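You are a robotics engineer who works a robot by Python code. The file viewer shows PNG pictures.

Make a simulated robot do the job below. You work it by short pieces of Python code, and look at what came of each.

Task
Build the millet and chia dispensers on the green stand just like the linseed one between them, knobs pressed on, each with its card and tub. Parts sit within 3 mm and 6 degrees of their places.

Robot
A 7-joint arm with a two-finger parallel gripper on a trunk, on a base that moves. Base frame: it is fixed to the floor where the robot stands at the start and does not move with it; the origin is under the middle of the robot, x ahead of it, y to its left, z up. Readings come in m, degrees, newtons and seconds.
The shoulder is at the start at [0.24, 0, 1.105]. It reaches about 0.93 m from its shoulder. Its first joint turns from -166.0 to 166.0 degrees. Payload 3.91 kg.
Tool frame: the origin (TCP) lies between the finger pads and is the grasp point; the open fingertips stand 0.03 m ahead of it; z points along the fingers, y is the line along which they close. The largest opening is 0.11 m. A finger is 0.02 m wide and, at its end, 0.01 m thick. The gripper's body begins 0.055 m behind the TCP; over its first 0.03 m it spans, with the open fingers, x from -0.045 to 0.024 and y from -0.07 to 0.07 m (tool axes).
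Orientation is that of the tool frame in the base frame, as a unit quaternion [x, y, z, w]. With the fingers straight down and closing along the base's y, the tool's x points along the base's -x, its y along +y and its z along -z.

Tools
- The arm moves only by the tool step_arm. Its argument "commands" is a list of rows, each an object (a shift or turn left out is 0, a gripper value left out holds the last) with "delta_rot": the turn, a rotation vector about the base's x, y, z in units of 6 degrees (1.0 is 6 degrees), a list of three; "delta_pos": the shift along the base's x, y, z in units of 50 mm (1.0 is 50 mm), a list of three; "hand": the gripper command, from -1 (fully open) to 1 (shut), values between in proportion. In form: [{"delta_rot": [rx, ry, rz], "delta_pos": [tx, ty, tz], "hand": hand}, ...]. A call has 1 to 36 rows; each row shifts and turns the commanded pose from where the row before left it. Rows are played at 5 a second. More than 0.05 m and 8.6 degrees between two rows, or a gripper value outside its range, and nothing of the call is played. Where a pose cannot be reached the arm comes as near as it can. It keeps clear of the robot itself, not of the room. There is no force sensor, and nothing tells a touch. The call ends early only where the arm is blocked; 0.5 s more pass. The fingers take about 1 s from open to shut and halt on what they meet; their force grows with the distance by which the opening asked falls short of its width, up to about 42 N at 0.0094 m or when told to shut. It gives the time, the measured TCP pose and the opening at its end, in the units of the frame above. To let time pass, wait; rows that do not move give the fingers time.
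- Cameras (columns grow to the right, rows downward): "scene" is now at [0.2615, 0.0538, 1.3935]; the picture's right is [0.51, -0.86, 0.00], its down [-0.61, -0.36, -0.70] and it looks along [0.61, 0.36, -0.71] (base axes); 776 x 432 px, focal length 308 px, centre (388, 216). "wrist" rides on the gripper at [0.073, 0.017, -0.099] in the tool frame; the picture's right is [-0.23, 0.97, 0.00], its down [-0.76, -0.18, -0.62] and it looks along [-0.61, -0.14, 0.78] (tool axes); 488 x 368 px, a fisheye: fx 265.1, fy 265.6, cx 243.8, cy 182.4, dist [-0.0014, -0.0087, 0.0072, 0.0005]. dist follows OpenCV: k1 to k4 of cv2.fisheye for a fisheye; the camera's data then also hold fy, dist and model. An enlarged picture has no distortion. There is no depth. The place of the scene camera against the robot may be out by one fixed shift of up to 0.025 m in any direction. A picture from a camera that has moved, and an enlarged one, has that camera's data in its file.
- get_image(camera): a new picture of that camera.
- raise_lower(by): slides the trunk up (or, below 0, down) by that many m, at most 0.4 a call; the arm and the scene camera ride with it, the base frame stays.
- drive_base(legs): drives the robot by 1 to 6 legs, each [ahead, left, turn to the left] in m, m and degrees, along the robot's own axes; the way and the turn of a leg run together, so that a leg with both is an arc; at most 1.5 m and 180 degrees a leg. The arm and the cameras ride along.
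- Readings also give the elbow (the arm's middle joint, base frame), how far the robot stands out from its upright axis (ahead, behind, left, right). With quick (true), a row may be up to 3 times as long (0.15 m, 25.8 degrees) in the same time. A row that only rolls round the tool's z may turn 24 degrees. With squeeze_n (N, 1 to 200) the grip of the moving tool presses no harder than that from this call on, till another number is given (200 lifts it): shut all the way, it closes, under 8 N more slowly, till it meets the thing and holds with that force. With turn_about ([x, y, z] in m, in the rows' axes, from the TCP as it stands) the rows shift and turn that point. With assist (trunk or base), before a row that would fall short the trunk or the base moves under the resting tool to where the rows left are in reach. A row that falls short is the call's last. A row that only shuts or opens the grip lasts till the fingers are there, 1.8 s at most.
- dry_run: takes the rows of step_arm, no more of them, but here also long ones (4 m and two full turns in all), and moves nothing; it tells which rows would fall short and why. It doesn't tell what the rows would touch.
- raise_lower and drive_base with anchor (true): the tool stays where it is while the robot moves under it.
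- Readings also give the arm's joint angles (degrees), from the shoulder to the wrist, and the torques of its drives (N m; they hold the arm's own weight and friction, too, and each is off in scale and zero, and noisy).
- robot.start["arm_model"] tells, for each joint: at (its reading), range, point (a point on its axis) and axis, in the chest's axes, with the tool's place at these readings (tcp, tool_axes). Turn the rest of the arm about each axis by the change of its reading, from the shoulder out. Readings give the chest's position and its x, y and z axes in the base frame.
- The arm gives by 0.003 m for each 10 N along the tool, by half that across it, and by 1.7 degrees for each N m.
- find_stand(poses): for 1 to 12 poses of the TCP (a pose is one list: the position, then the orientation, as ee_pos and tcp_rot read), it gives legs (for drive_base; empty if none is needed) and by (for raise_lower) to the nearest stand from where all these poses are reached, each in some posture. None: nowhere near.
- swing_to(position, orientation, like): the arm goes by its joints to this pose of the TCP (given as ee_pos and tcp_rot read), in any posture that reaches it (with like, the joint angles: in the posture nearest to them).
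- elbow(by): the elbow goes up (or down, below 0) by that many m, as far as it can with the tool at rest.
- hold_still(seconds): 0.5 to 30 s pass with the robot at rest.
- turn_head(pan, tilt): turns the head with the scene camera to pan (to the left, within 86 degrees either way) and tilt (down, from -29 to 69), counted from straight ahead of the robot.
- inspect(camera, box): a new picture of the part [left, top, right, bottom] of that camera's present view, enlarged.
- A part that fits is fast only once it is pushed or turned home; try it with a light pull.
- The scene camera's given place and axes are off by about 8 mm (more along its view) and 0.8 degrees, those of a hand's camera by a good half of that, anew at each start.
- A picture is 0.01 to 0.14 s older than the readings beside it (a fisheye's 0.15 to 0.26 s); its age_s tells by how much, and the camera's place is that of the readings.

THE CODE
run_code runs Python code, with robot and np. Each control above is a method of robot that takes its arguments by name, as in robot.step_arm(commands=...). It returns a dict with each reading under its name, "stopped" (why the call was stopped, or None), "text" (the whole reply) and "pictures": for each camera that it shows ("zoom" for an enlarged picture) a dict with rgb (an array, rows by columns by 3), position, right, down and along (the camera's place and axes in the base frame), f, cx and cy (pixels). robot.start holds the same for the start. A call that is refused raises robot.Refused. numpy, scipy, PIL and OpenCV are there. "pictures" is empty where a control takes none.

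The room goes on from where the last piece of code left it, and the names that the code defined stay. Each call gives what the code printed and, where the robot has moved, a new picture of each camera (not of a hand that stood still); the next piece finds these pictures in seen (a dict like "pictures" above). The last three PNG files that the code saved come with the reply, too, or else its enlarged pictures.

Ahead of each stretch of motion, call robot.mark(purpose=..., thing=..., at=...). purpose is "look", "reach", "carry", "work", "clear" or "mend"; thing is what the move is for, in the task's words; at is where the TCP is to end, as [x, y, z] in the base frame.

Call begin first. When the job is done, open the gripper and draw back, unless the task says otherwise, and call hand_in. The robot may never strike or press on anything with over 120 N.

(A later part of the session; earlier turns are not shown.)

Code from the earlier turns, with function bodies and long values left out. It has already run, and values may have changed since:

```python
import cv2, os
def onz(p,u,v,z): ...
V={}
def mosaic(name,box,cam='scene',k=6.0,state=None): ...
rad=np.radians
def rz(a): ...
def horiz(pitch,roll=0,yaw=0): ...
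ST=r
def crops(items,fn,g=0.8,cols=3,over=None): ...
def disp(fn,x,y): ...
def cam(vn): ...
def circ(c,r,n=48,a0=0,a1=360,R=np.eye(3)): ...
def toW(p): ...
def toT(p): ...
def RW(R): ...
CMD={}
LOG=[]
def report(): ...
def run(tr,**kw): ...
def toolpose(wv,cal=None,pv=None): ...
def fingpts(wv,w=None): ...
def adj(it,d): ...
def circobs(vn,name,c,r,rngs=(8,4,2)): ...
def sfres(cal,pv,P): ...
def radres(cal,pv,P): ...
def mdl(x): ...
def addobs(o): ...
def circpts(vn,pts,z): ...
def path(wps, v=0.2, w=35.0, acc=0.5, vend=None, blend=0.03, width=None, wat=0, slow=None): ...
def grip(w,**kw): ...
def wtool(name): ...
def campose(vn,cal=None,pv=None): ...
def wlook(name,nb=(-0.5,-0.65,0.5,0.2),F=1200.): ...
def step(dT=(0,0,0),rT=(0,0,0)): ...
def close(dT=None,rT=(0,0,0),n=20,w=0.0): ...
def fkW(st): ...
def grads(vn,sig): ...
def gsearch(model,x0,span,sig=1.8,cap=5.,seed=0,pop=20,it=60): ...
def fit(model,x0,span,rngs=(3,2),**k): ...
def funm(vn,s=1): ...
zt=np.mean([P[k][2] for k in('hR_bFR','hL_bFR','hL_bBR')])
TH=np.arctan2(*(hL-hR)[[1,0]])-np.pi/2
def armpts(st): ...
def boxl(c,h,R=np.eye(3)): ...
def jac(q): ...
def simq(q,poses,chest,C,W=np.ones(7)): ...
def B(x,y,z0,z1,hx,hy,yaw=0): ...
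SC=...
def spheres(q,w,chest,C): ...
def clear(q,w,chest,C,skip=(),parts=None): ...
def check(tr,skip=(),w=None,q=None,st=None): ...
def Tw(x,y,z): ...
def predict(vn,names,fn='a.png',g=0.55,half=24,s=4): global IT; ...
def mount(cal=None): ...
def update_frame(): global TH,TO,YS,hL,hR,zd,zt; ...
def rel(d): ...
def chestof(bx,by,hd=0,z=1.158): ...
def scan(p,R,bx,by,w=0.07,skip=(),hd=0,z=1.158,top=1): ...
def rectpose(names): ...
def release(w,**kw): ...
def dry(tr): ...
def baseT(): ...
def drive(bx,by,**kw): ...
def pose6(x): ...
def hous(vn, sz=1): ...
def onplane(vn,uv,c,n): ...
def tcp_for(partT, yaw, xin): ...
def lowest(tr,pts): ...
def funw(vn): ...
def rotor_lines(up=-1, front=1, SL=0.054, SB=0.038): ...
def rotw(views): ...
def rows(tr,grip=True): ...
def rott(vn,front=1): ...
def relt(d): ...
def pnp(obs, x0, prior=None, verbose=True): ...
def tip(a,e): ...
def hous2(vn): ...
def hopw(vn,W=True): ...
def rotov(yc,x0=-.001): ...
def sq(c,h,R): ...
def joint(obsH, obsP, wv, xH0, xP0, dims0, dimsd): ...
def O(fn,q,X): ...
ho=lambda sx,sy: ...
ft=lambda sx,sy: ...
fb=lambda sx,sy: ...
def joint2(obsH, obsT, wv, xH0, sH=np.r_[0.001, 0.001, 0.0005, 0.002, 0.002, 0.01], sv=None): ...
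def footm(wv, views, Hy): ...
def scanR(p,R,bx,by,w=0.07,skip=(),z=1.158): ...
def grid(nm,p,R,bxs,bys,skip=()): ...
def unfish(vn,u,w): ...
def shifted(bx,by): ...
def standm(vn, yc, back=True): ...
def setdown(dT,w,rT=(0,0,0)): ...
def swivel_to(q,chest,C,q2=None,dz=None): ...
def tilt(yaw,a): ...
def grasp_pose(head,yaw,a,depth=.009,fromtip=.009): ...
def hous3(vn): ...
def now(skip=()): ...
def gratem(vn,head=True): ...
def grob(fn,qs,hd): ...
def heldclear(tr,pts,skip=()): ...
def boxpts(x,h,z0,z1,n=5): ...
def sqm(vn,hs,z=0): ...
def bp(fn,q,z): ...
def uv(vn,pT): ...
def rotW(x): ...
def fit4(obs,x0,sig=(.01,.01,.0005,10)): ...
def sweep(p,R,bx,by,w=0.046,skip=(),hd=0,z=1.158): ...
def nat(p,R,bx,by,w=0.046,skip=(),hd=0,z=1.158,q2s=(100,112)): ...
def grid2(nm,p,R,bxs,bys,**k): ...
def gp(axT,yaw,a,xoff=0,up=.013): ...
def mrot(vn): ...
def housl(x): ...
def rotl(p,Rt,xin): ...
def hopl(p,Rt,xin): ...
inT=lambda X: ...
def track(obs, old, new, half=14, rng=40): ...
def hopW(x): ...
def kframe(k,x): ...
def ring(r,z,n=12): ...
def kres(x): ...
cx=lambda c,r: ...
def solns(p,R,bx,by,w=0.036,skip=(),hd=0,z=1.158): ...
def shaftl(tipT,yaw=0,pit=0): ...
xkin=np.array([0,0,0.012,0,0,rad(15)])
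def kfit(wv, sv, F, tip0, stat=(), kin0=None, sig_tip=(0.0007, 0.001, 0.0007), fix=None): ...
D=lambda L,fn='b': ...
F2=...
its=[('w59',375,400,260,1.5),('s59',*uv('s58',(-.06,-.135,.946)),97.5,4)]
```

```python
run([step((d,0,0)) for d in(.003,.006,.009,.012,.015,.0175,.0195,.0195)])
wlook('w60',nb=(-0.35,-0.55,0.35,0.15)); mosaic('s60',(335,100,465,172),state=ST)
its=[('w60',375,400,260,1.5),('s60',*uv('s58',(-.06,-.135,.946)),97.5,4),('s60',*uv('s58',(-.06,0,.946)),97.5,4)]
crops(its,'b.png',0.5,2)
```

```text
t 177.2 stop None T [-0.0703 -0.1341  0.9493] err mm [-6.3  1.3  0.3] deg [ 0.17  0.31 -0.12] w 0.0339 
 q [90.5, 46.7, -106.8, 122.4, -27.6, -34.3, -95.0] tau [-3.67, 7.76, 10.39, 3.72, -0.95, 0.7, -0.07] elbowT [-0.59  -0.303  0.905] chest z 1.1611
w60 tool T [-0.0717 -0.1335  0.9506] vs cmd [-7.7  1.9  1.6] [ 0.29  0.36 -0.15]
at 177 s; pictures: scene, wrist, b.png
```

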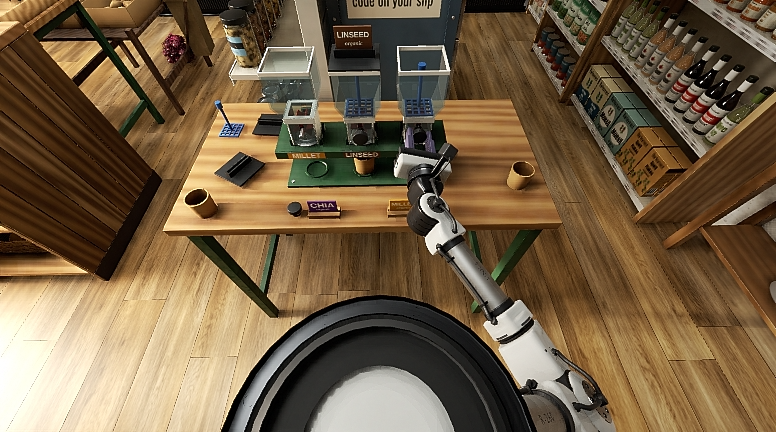

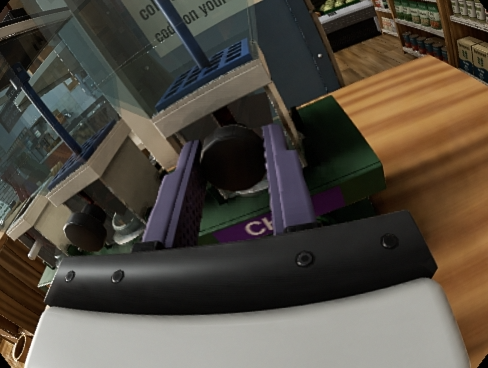

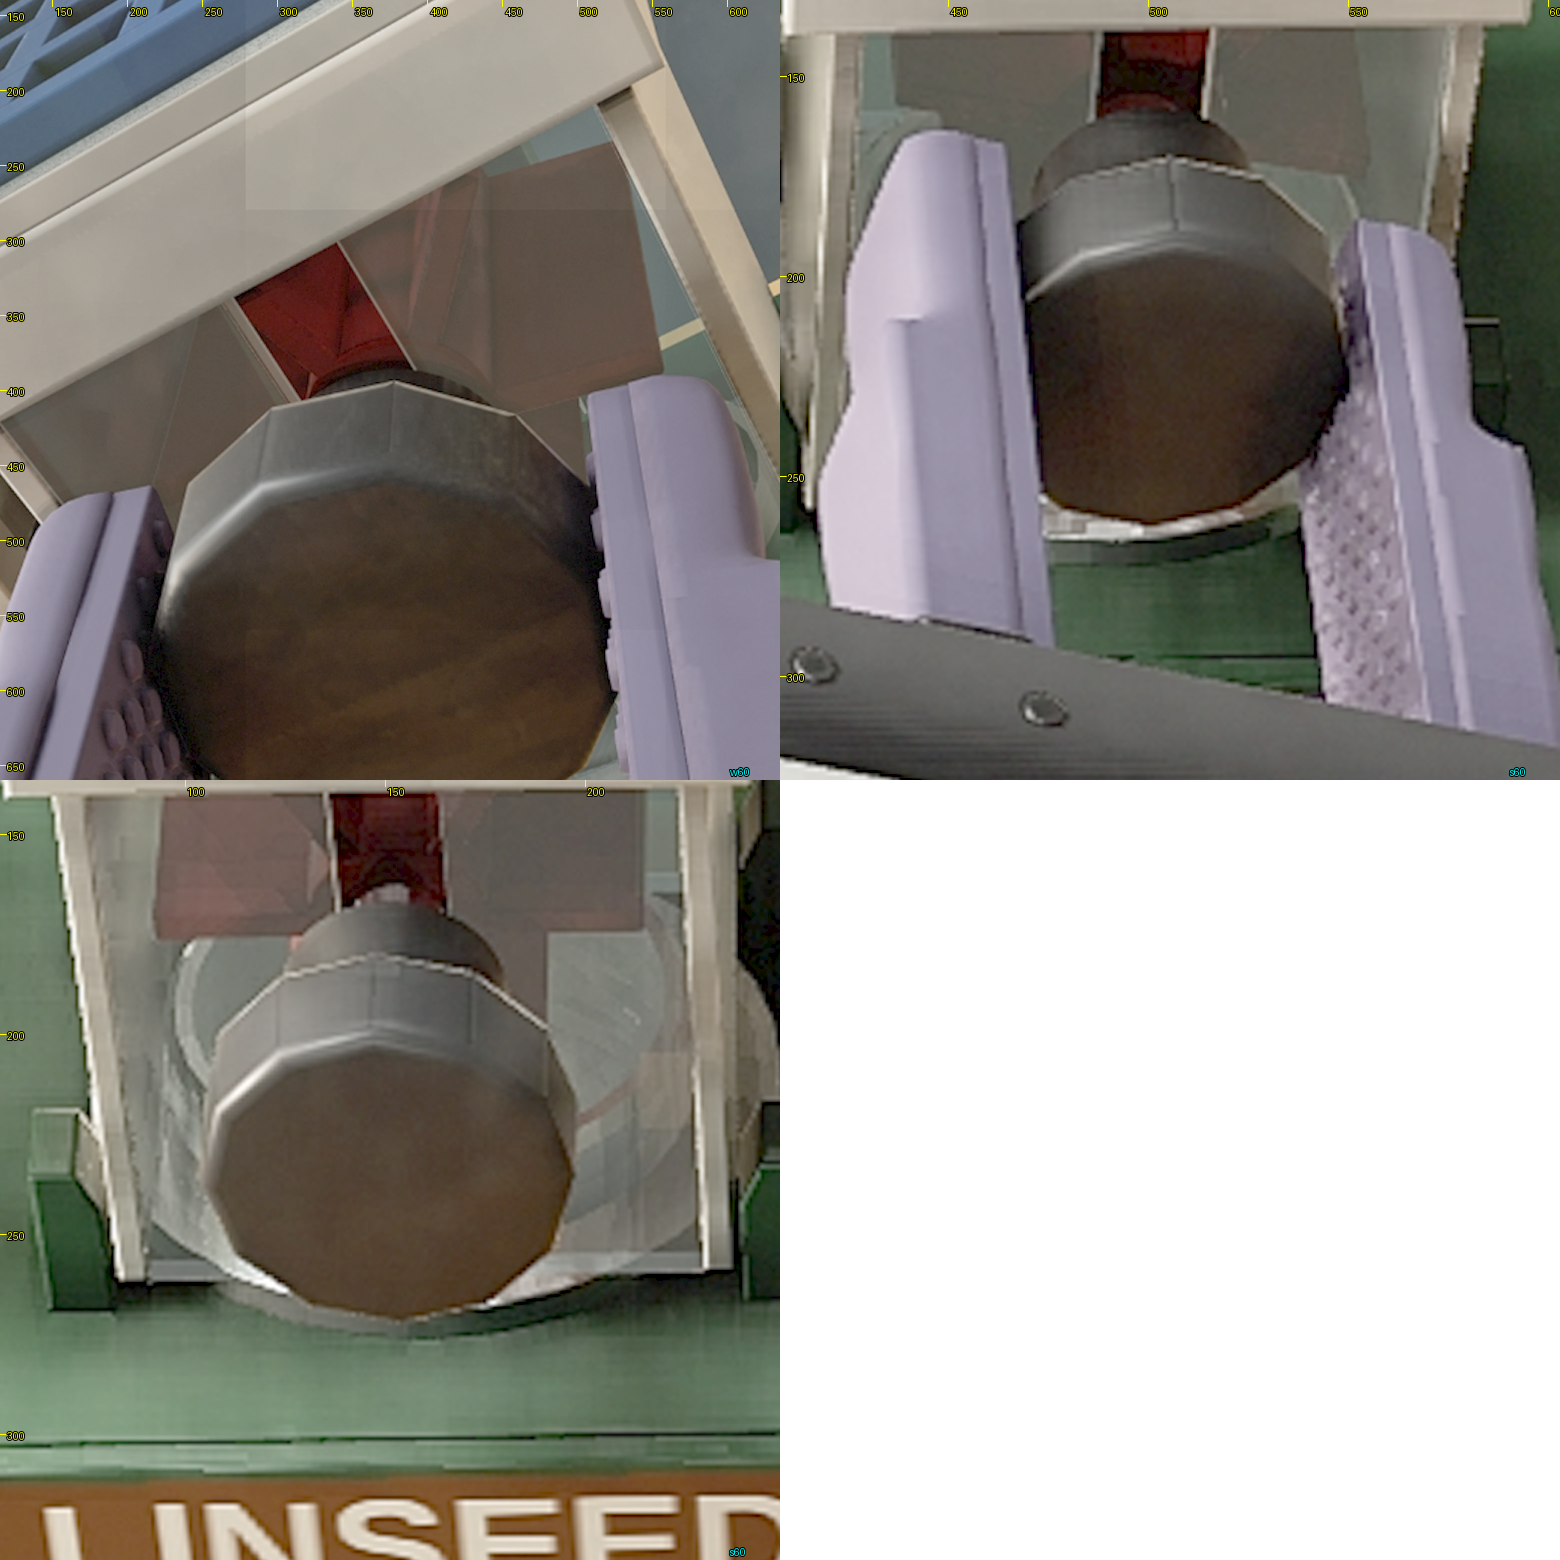

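```python
def force(s1,s0):
    q=rad(s1['joint angles']); p,R,J=jac(q); C=np.array(s1['chest axes']).T
    dt=np.array(s1['joint torques'])-np.array(s0['joint torques']); W=np.array([1,1,1,1,3,3,3.])
    f=np.linalg.lstsq(J[:3].T*W[:,None],dt*W,rcond=None)[0]; return ((C@f)@rz(TH)).round(1)
print('force on the world, T axes',force(LOG[-1],LOG[-2]))
def kv(q): return toT(onz(cam('s60'),*disp('b',*q)[1],0.9465+.018)).round(4)
print('chia top vertex',kv((1170,158)),'linseed',kv((377,954)))
def vane(q): return toT(onz(cam('s60'),*disp('b',*q)[1],0.9465-.00125)).round(4)
print('vanes chia',vane((895,108)),vane((1370,178)),'lin',vane((153,938)),vane((645,930)))
print('foot bottom edge', [toT(onz(cam('s60'),*disp('b',*q)[1],0.970)).round(4) for q in[(783,31),(1527,24),(5,795),(750,787)]])
print('housing bottom', [toT(onz(cam('s60'),*disp('b',*q)[1],0.9061)).round(4) for q in[(805,511),(120,1280),(732,1269)]])
```

```text
force on the world, T axes [24.7  0.3  2.7]
chia top vertex [-0.0487 -0.1348  0.9645] linseed [-0.051  -0.      0.9645]
vanes chia [-0.0168 -0.1117  0.9452] [-0.0285 -0.1577  0.9452] lin [-0.0245  0.0242  0.9452] [-0.0245 -0.024   0.9452]
foot bottom edge [array([-0.0363, -0.0987,  0.97  ]), array([-0.0369, -0.1692,  0.97  ]), array([-0.034 ,  0.0352,  0.97  ]), array([-0.0345, -0.0353,  0.97  ])]
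housing bottom [array([-0.031 , -0.1037,  0.9061]), array([-0.0295,  0.0313,  0.9061]), array([-0.0293, -0.0311,  0.9061])]
at 177 s; pictures: none, as the robot has not moved
```

```python
run([step((-.003,0,0)),step((-.006,0,0),(-1,0,0)),step((-.008,0,-.0002),(-3.5,0,0)),step((-.0092,0,-.0003),(-6,0,0))])
mosaic('s61',(335,100,465,172),state=ST); wlook('w61',nb=(-0.6,-0.7,0.5,0.15))
its=[('w61',675,540,390,1),('s61',*uv('s58',(-.06,-.135,.946)),97.5,4),('s61',*uv('s58',(-.06,0,.946)),97.5,4)]
crops(its,'b.png',0.5,2)
```

```text
t 178.5 stop None T [-0.0738 -0.1335  0.9487] err mm [-0.6  1.9  0. ] deg [-0.12 -0.13  0.08] w 0.0339 
 q [90.4, 48.4, -107.6, 122.7, -29.8, -34.7, -97.9] tau [-0.78, 7.18, 7.35, 5.52, -0.78, 0.49, 0.03] elbowT [-0.59  -0.312  0.911] chest z 1.1578
w61 tool T [-0.0731 -0.1339  0.9492] vs cmd [0.1 1.5 0.5] [ 0.07 -0.1  -0.04]
at 178 s; pictures: scene, wrist, b.png
```

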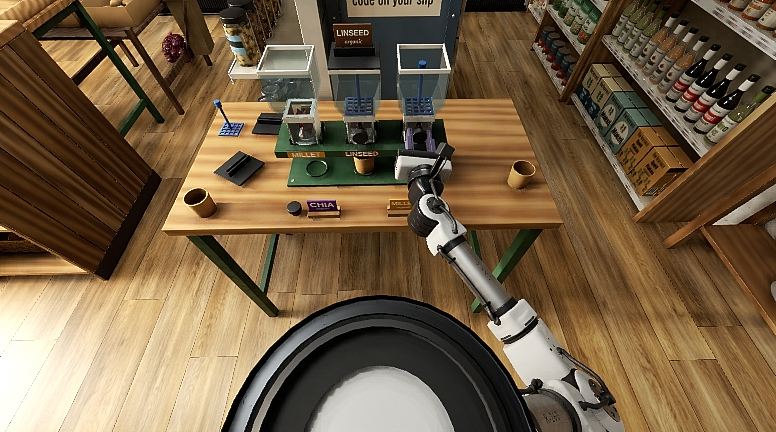

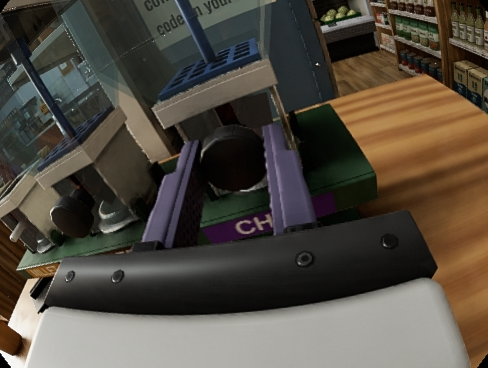

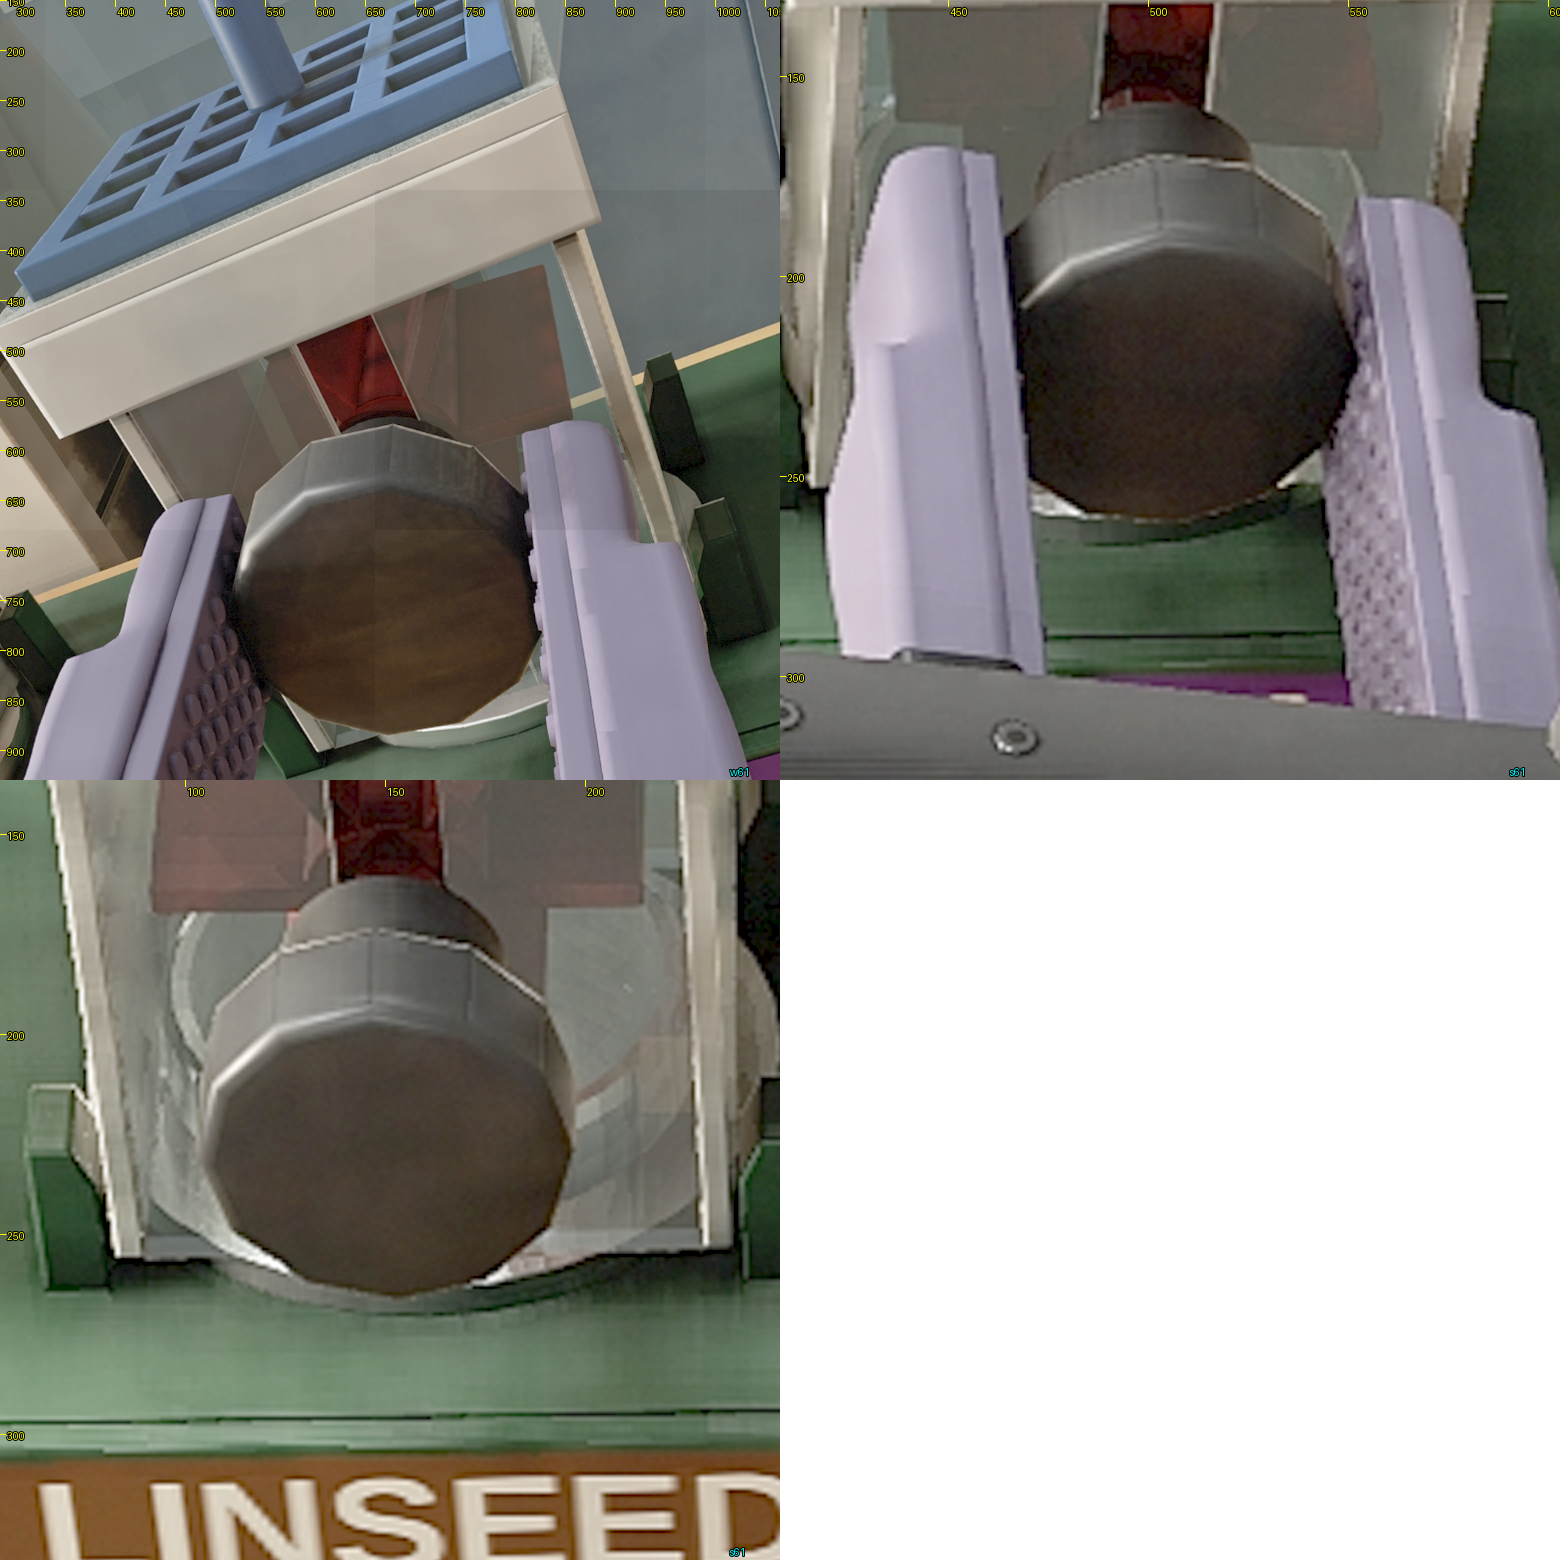

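```python
its=[('s61',*uv('s61',(-.03,y,z)),97.5,4) for z in(.975,.915) for y in(0,-.135)]
crops(its,'a.png',0.6,2)
def bz(fn,q,z): vn,w_=disp(fn,*q); return toT(onz(cam(vn),*w_,z))[:2].round(4).tolist()
print('knob',bz('b',(1157,156),.9644),bz('b',(374,930),.9645),'vanes',bz('b',(893,117),.9452),bz('b',(1381,150),.9452),bz('b',(151,913),.9452),bz('b',(643,905),.9452))
```

```text
knob [-0.052, -0.1328] [-0.0513, 0.0] vanes [-0.0219, -0.1108] [-0.028, -0.1581] [-0.0245, 0.0241] [-0.0244, -0.0239]
at 178 s; pictures: a.png
```

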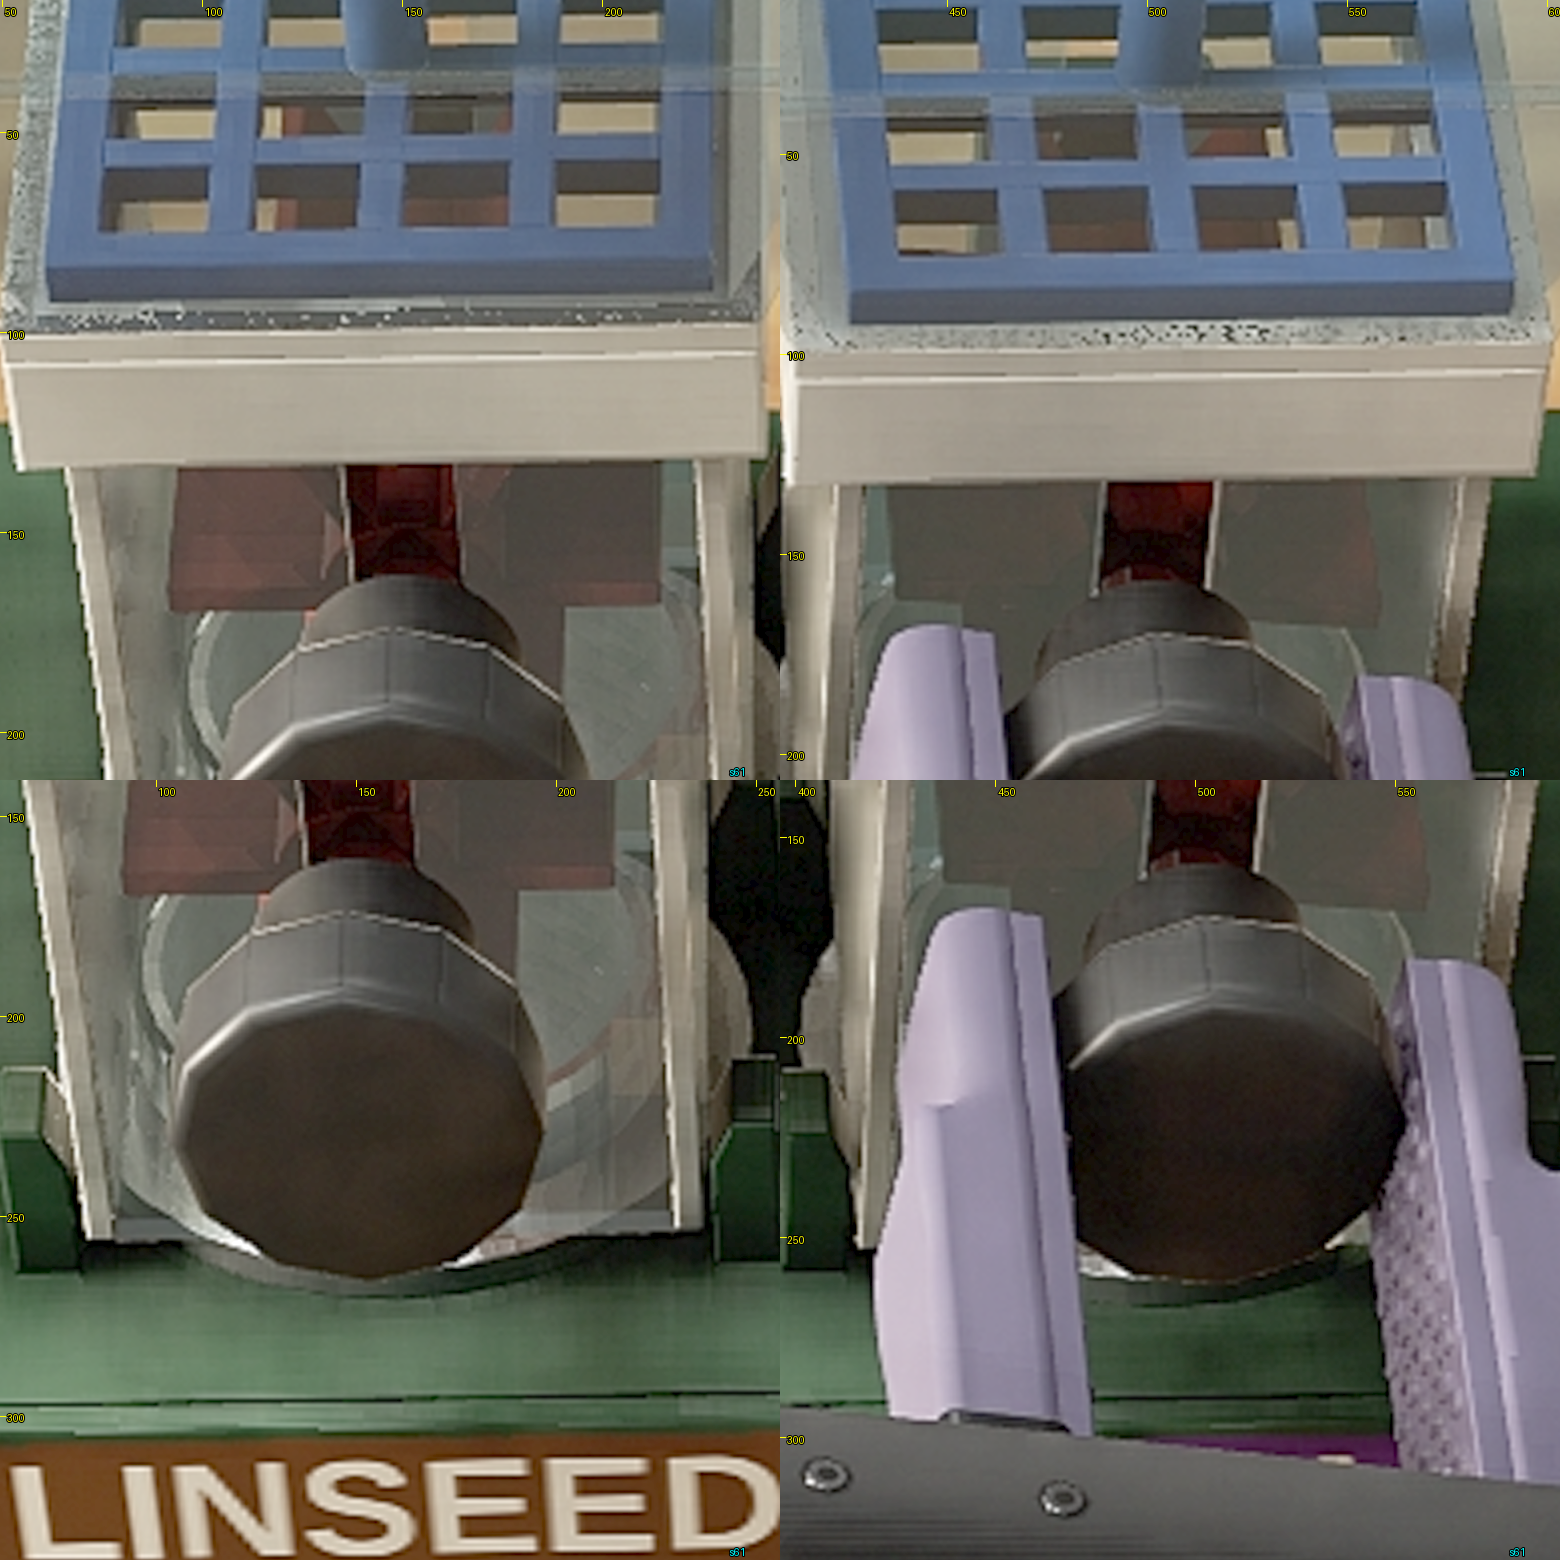

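```python
print('foot',[bz('a',q,.970) for q in[(20,470),(765,458),(795,484),(1535,474)]])
print('housing',[bz('a',q,.9061) for q in[(88,1241),(702,1229),(859,1249)]])
print('grate',[bz('a',q,.9848) for q in[(50,300),(712,289),(851,323),(1513,313)]])
print('pegs',[bz('a',q,.9031) for q in[(80,1272),(715,1261),(845,1271)]])
mosaic('s62',(245,35,460,172),state=ST)
for y in(.135,-.135): fit(sqm(['s62'],(.049,.046)),[0,y,1.100,0],[.004,.003,.0002,1.5])
crops([('s62',*uv('s62',(0,y,1.1)),130,4) for y in(.135,0,-.135)],'a.png',0.7,3,over=hopW([0,.135,1.1,0])+hopW([0,-.135,1.1,0])+hopW([0,0,1.1,0]))
```

```text
foot [[-0.0345, 0.035], [-0.0344, -0.0351], [-0.0365, -0.0995], [-0.0367, -0.1693]]
housing [[-0.0297, 0.0313], [-0.0294, -0.031], [-0.0309, -0.104]]
grate [[-0.0289, 0.0308], [-0.0288, -0.0306], [-0.0324, -0.1044], [-0.0323, -0.1659]]
pegs [[-0.0309, 0.0324], [-0.0308, -0.0322], [-0.0308, -0.1027]]
score 0.99 {'s62': (0.25, 0.71)} [ 0.0013  0.1359  1.0998 -0.1216]
score 0.92 {'s62': (0.63, 0.53)} [-0.002  -0.1341  1.1003 -0.1634]
at 178 s; pictures: none, as the robot has not moved
```

```python
setdown((-0.0012,0,0),0.0415)
p_now=toT(CMD['p']); print(p_now)
xt=-0.03125-0.0013-0.030   # TCP X at first touch
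robot.mark(purpose='work',thing='nudge the chia housing into its place',at=[float(x) for x in Tw(xt+.0025,-0.135,0.925)])
Rl=RW(horiz(0,180))
tr=path([(Tw(p_now[0]+.002,p_now[1],0.930),Rl),(Tw(xt-0.004,p_now[1],0.9255),Rl),(Tw(xt+0.0018,p_now[1],0.9255),Rl)],v=0.05,w=20,blend=0.004,slow=(0.004,0.012))
print([toT(t[0]).round(4).tolist() for t in tr]); run(tr)
mosaic('s63',(335,100,465,172),state=ST)
its=[('s63',*uv('s63',(-.03,y,z)),97.5,4) for z in(.975,.915) for y in(0,-.135)]
crops(its,'c.png',0.6,2)
```

```text
t 179.3 stop None T [-0.0742 -0.134   0.9494] err mm [0.2 1.4 0.7] deg [ 0.12 -0.24 -0.  ] w 0.0419 
 q [90.7, 48.4, -107.9, 123.0, -29.9, -34.7, -97.8] tau [-1.19, 7.79, 7.2, 5.79, -0.71, 0.4, -0.01] elbowT [-0.593 -0.309  0.91 ] chest z 1.1578
[-0.0744 -0.1354  0.9487]
[[-0.0738, -0.1354, 0.9427], [-0.073, -0.1354, 0.9354], [-0.0704, -0.1354, 0.9286], [-0.0649, -0.1354, 0.9258], [-0.0629, -0.1354, 0.9255], [-0.0607, -0.1354, 0.9255]]
t 181.0 stop None T [-0.0612 -0.1365  0.9257] err mm [-0.4 -1.1  0.2] deg [ 0.33  0.04 -0.03] w 0.0419 
 q [88.3, 48.9, -108.6, 118.5, -35.3, -33.7, -100.3] tau [-1.86, 8.51, 7.64, 5.64, -0.66, 0.36, 0.03] elbowT [-0.58  -0.31   0.915] chest z 1.1578
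at 181 s; pictures: scene, wrist, c.png
```

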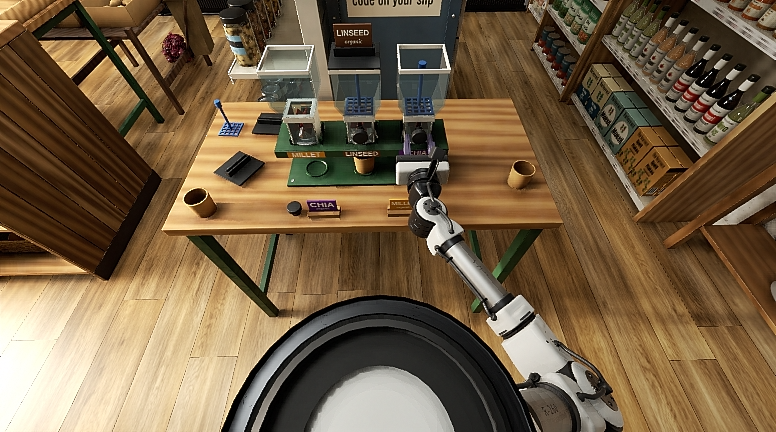

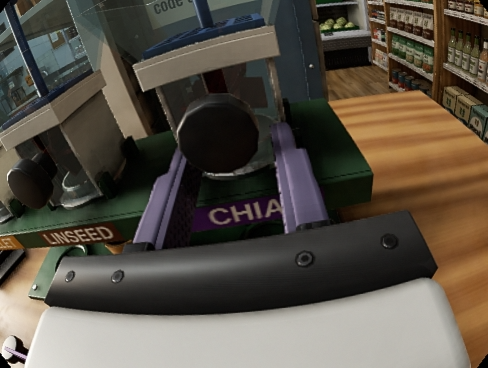

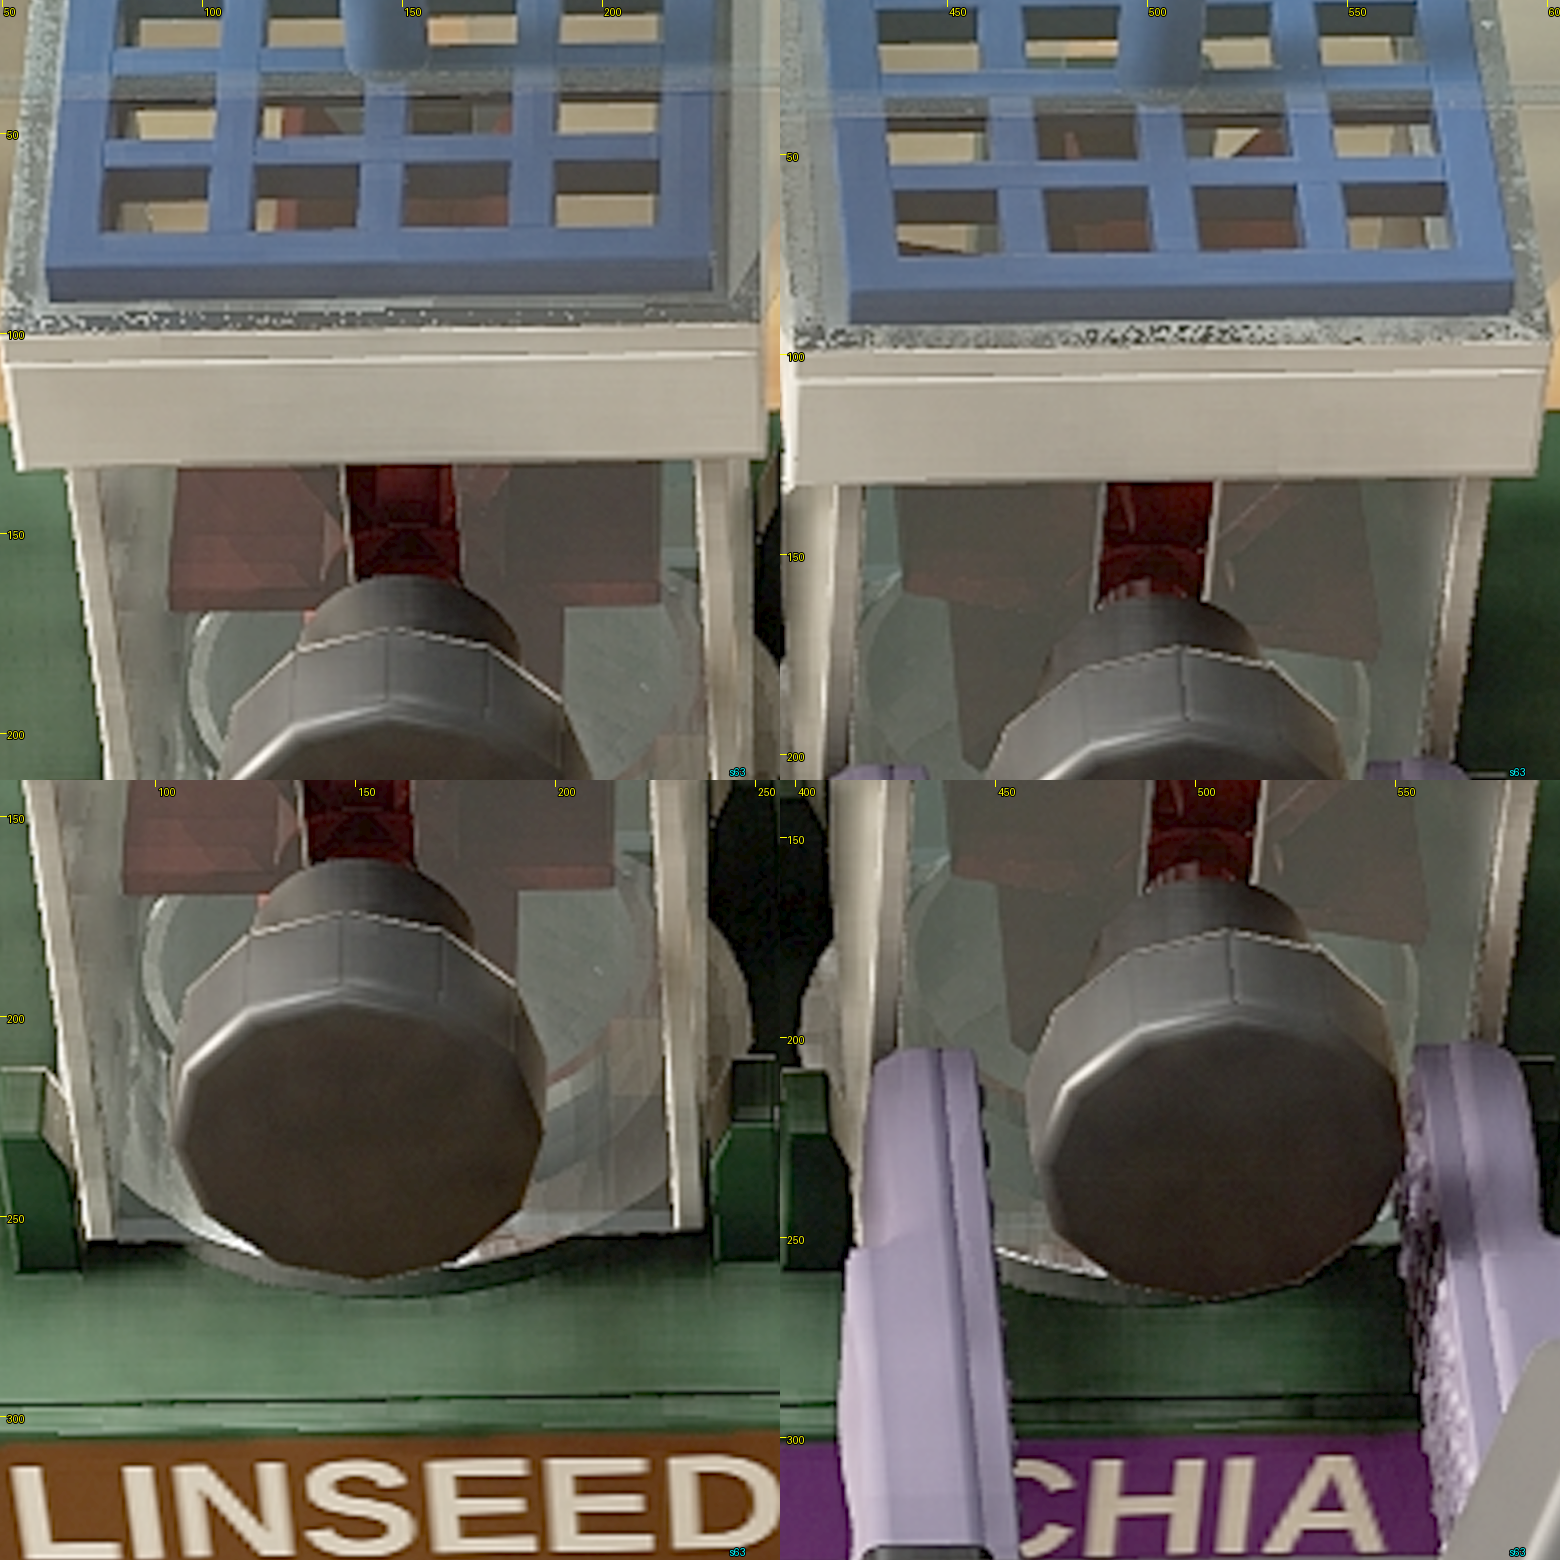

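```python
run([step((0.0013,0.0003,0)),step((0.0026,0.0006,0))])
def stackoff(nv,ref='s61'):
    # displacement of the chia parts since the reference view, by tracking, corrected with linseed features
    out={}
    for nm,P in[('foot',(-.0365,-.0995,.970)),('footR',(-.0367,-.1693,.970)),('grate',(-.0324,-.1044,.9848)),('grateR',(-.0323,-.1659,.9848)),('linfoot',(-.0344,-.0351,.970)),('lingrate',(-.0288,-.0306,.9848))]:
        a=cv2.cvtColor(V[ref]['rgb'],cv2.COLOR_RGB2GRAY).astype(np.float32); b=cv2.cvtColor(V[nv]['rgb'],cv2.COLOR_RGB2GRAY).astype(np.float32)
        q0=uv(ref,P); q1=uv(nv,P); h=9; rg=12
        T=cv2.getRectSubPix(a,(2*h+1,)*2,tuple(map(float,q0))); S=cv2.getRectSubPix(b,(2*(h+rg)+1,)*2,tuple(map(float,q1)))
        m=cv2.matchTemplate(S,T,cv2.TM_CCOEFF_NORMED); j,i=np.unravel_index(m.argmax(),m.shape); d=np.array([i,j],float)
        if 0<i<2*rg and 0<j<2*rg:
            d[0]+=.5*(m[j,i-1]-m[j,i+1])/(m[j,i-1]-2*m[j,i]+m[j,i+1]); d[1]+=.5*(m[j-1,i]-m[j+1,i])/(m[j-1,i]-2*m[j,i]+m[j+1,i])
        out[nm]=(((toT(onz(cam(nv),*(q1+d-rg),P[2]))-P)[:2]*1e3).round(1).tolist(),round(float(m.max()),2))
    print(out)
mosaic('s64',(335,100,465,172),state=ST); stackoff('s63'); stackoff('s64')
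```

```text
t 181.6 stop None T [-0.0583 -0.1338  0.9249] err mm [-0.1  1.  -0.6] deg [0.41 0.03 0.05] w 0.0419 
 q [87.6, 48.8, -108.3, 118.2, -35.2, -34.0, -100.4] tau [-1.96, 7.89, 7.24, 6.43, -0.6, 0.34, -0.06] elbowT [-0.579 -0.311  0.914] chest z 1.1578
{'foot': ([-0.3, 0.0], 0.97), 'footR': ([-0.0, -0.0], 1.0), 'grate': ([-0.1, -0.5], 0.74), 'grateR': ([-0.1, 0.2], 0.86), 'linfoot': ([0.0, 0.0], 0.99), 'lingrate': ([-0.0, 0.0], 0.95)}
{'foot': ([2.1, 0.3], 0.97), 'footR': ([2.1, 0.3], 0.98), 'grate': ([-1.8, 3.8], 0.75), 'grateR': ([-1.9, -1.7], 0.84), 'linfoot': ([-0.1, 0.0], 1.0), 'lingrate': ([-0.0, 0.1], 0.94)}
at 182 s; pictures: scene, wrist, 1376_zoom.png, 1377_zoom.png, 1378_zoom.png
```

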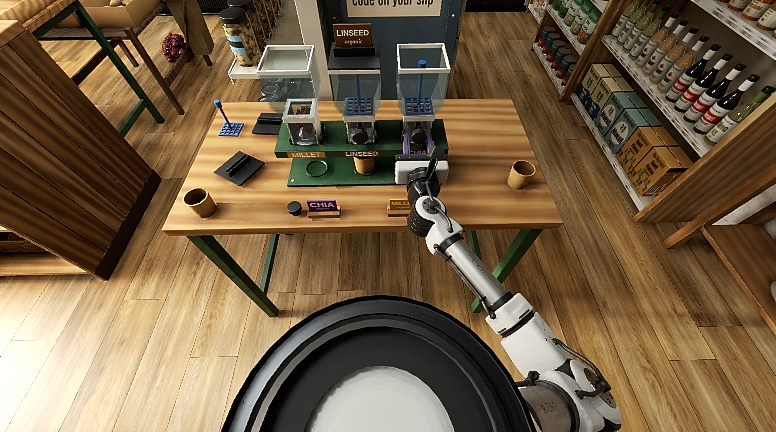

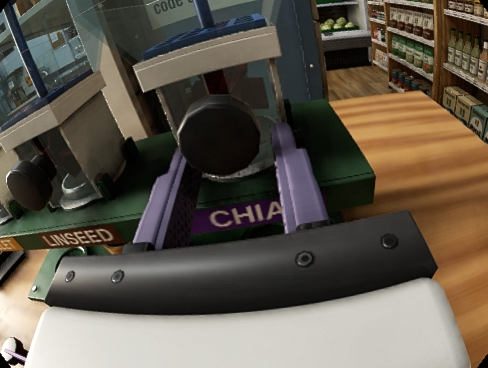

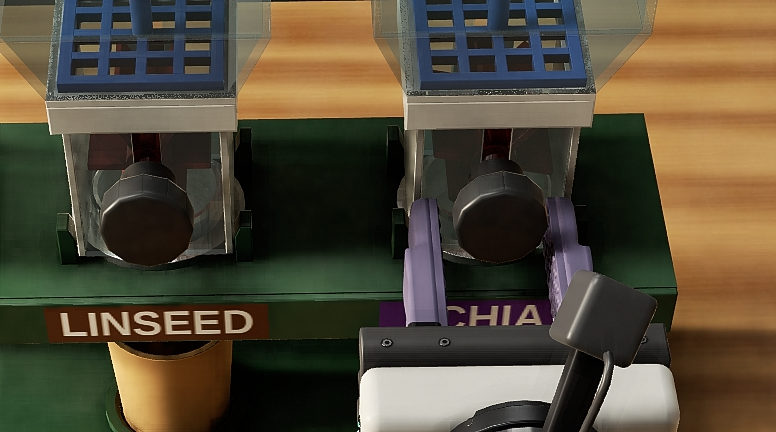

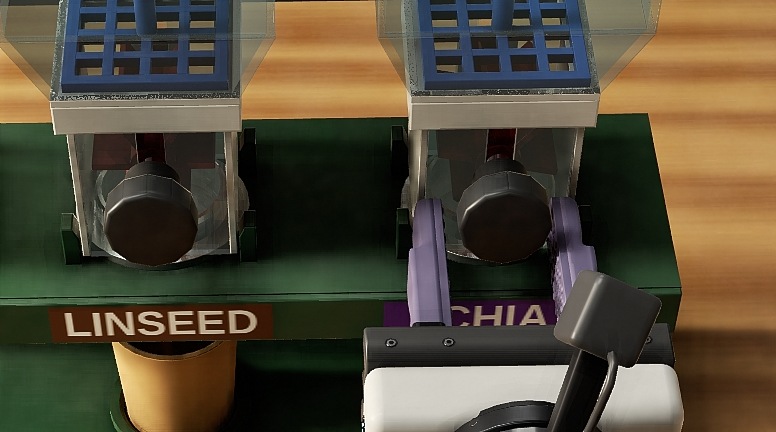

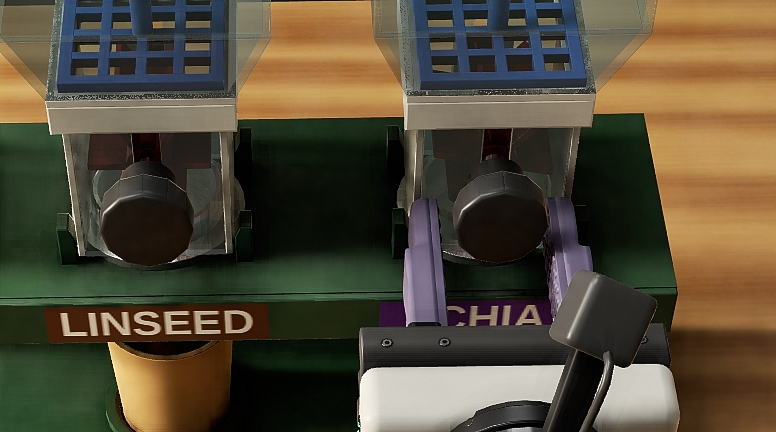

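```python
SC['hopC']=B(0,-0.134,0.985,1.103,0.049,0.049); SC['knobC']=B(-0.05,-0.135,0.928,0.965,0.015,0.018)
its=[]
for P in[(-0.057,-0.414,.81),(-0.134,0.397,.81),(0,0,.81)]:
  for vn in['s56','s39','s40']:
    u=uv(vn,P); H,W_=V[vn]['rgb'].shape[:2]; d=(Tw(*P)-cam(vn)['position'])@cam(vn)['along']; hf=V[vn]['f']*0.062/d
    its.append((vn,u[0],u[1],hf,260/hf))
def tubl(x,y,rt=.029,rb=.024,h=.062,z=zt): return [toW(circ([x,y,z+h],rt)),toW(circ([x,y,z],rb))]
crops(its,'a.png',0.7,3,over=tubl(-0.057,-0.414)+tubl(-0.134,0.397)+tubl(0,0,z=.7885))
its=[]
for P in[(0,.135,.79),(0,-.135,.79)]:
  for vn in['s56','s39','s40']:
    u=uv(vn,P); H,W_=V[vn]['rgb'].shape[:2]; d=(Tw(*P)-cam(vn)['position'])@cam(vn)['along']; hf=V[vn]['f']*0.045/d
    its.append((vn,u[0],u[1],hf,260/hf))
crops(its,'b.png',0.45,3,over=[toW(circ([0,y,.7945],r)) for y in(.135,-.135) for r in(.027,.032)])
```

```text
at 182 s; pictures: a.png, b.png
```

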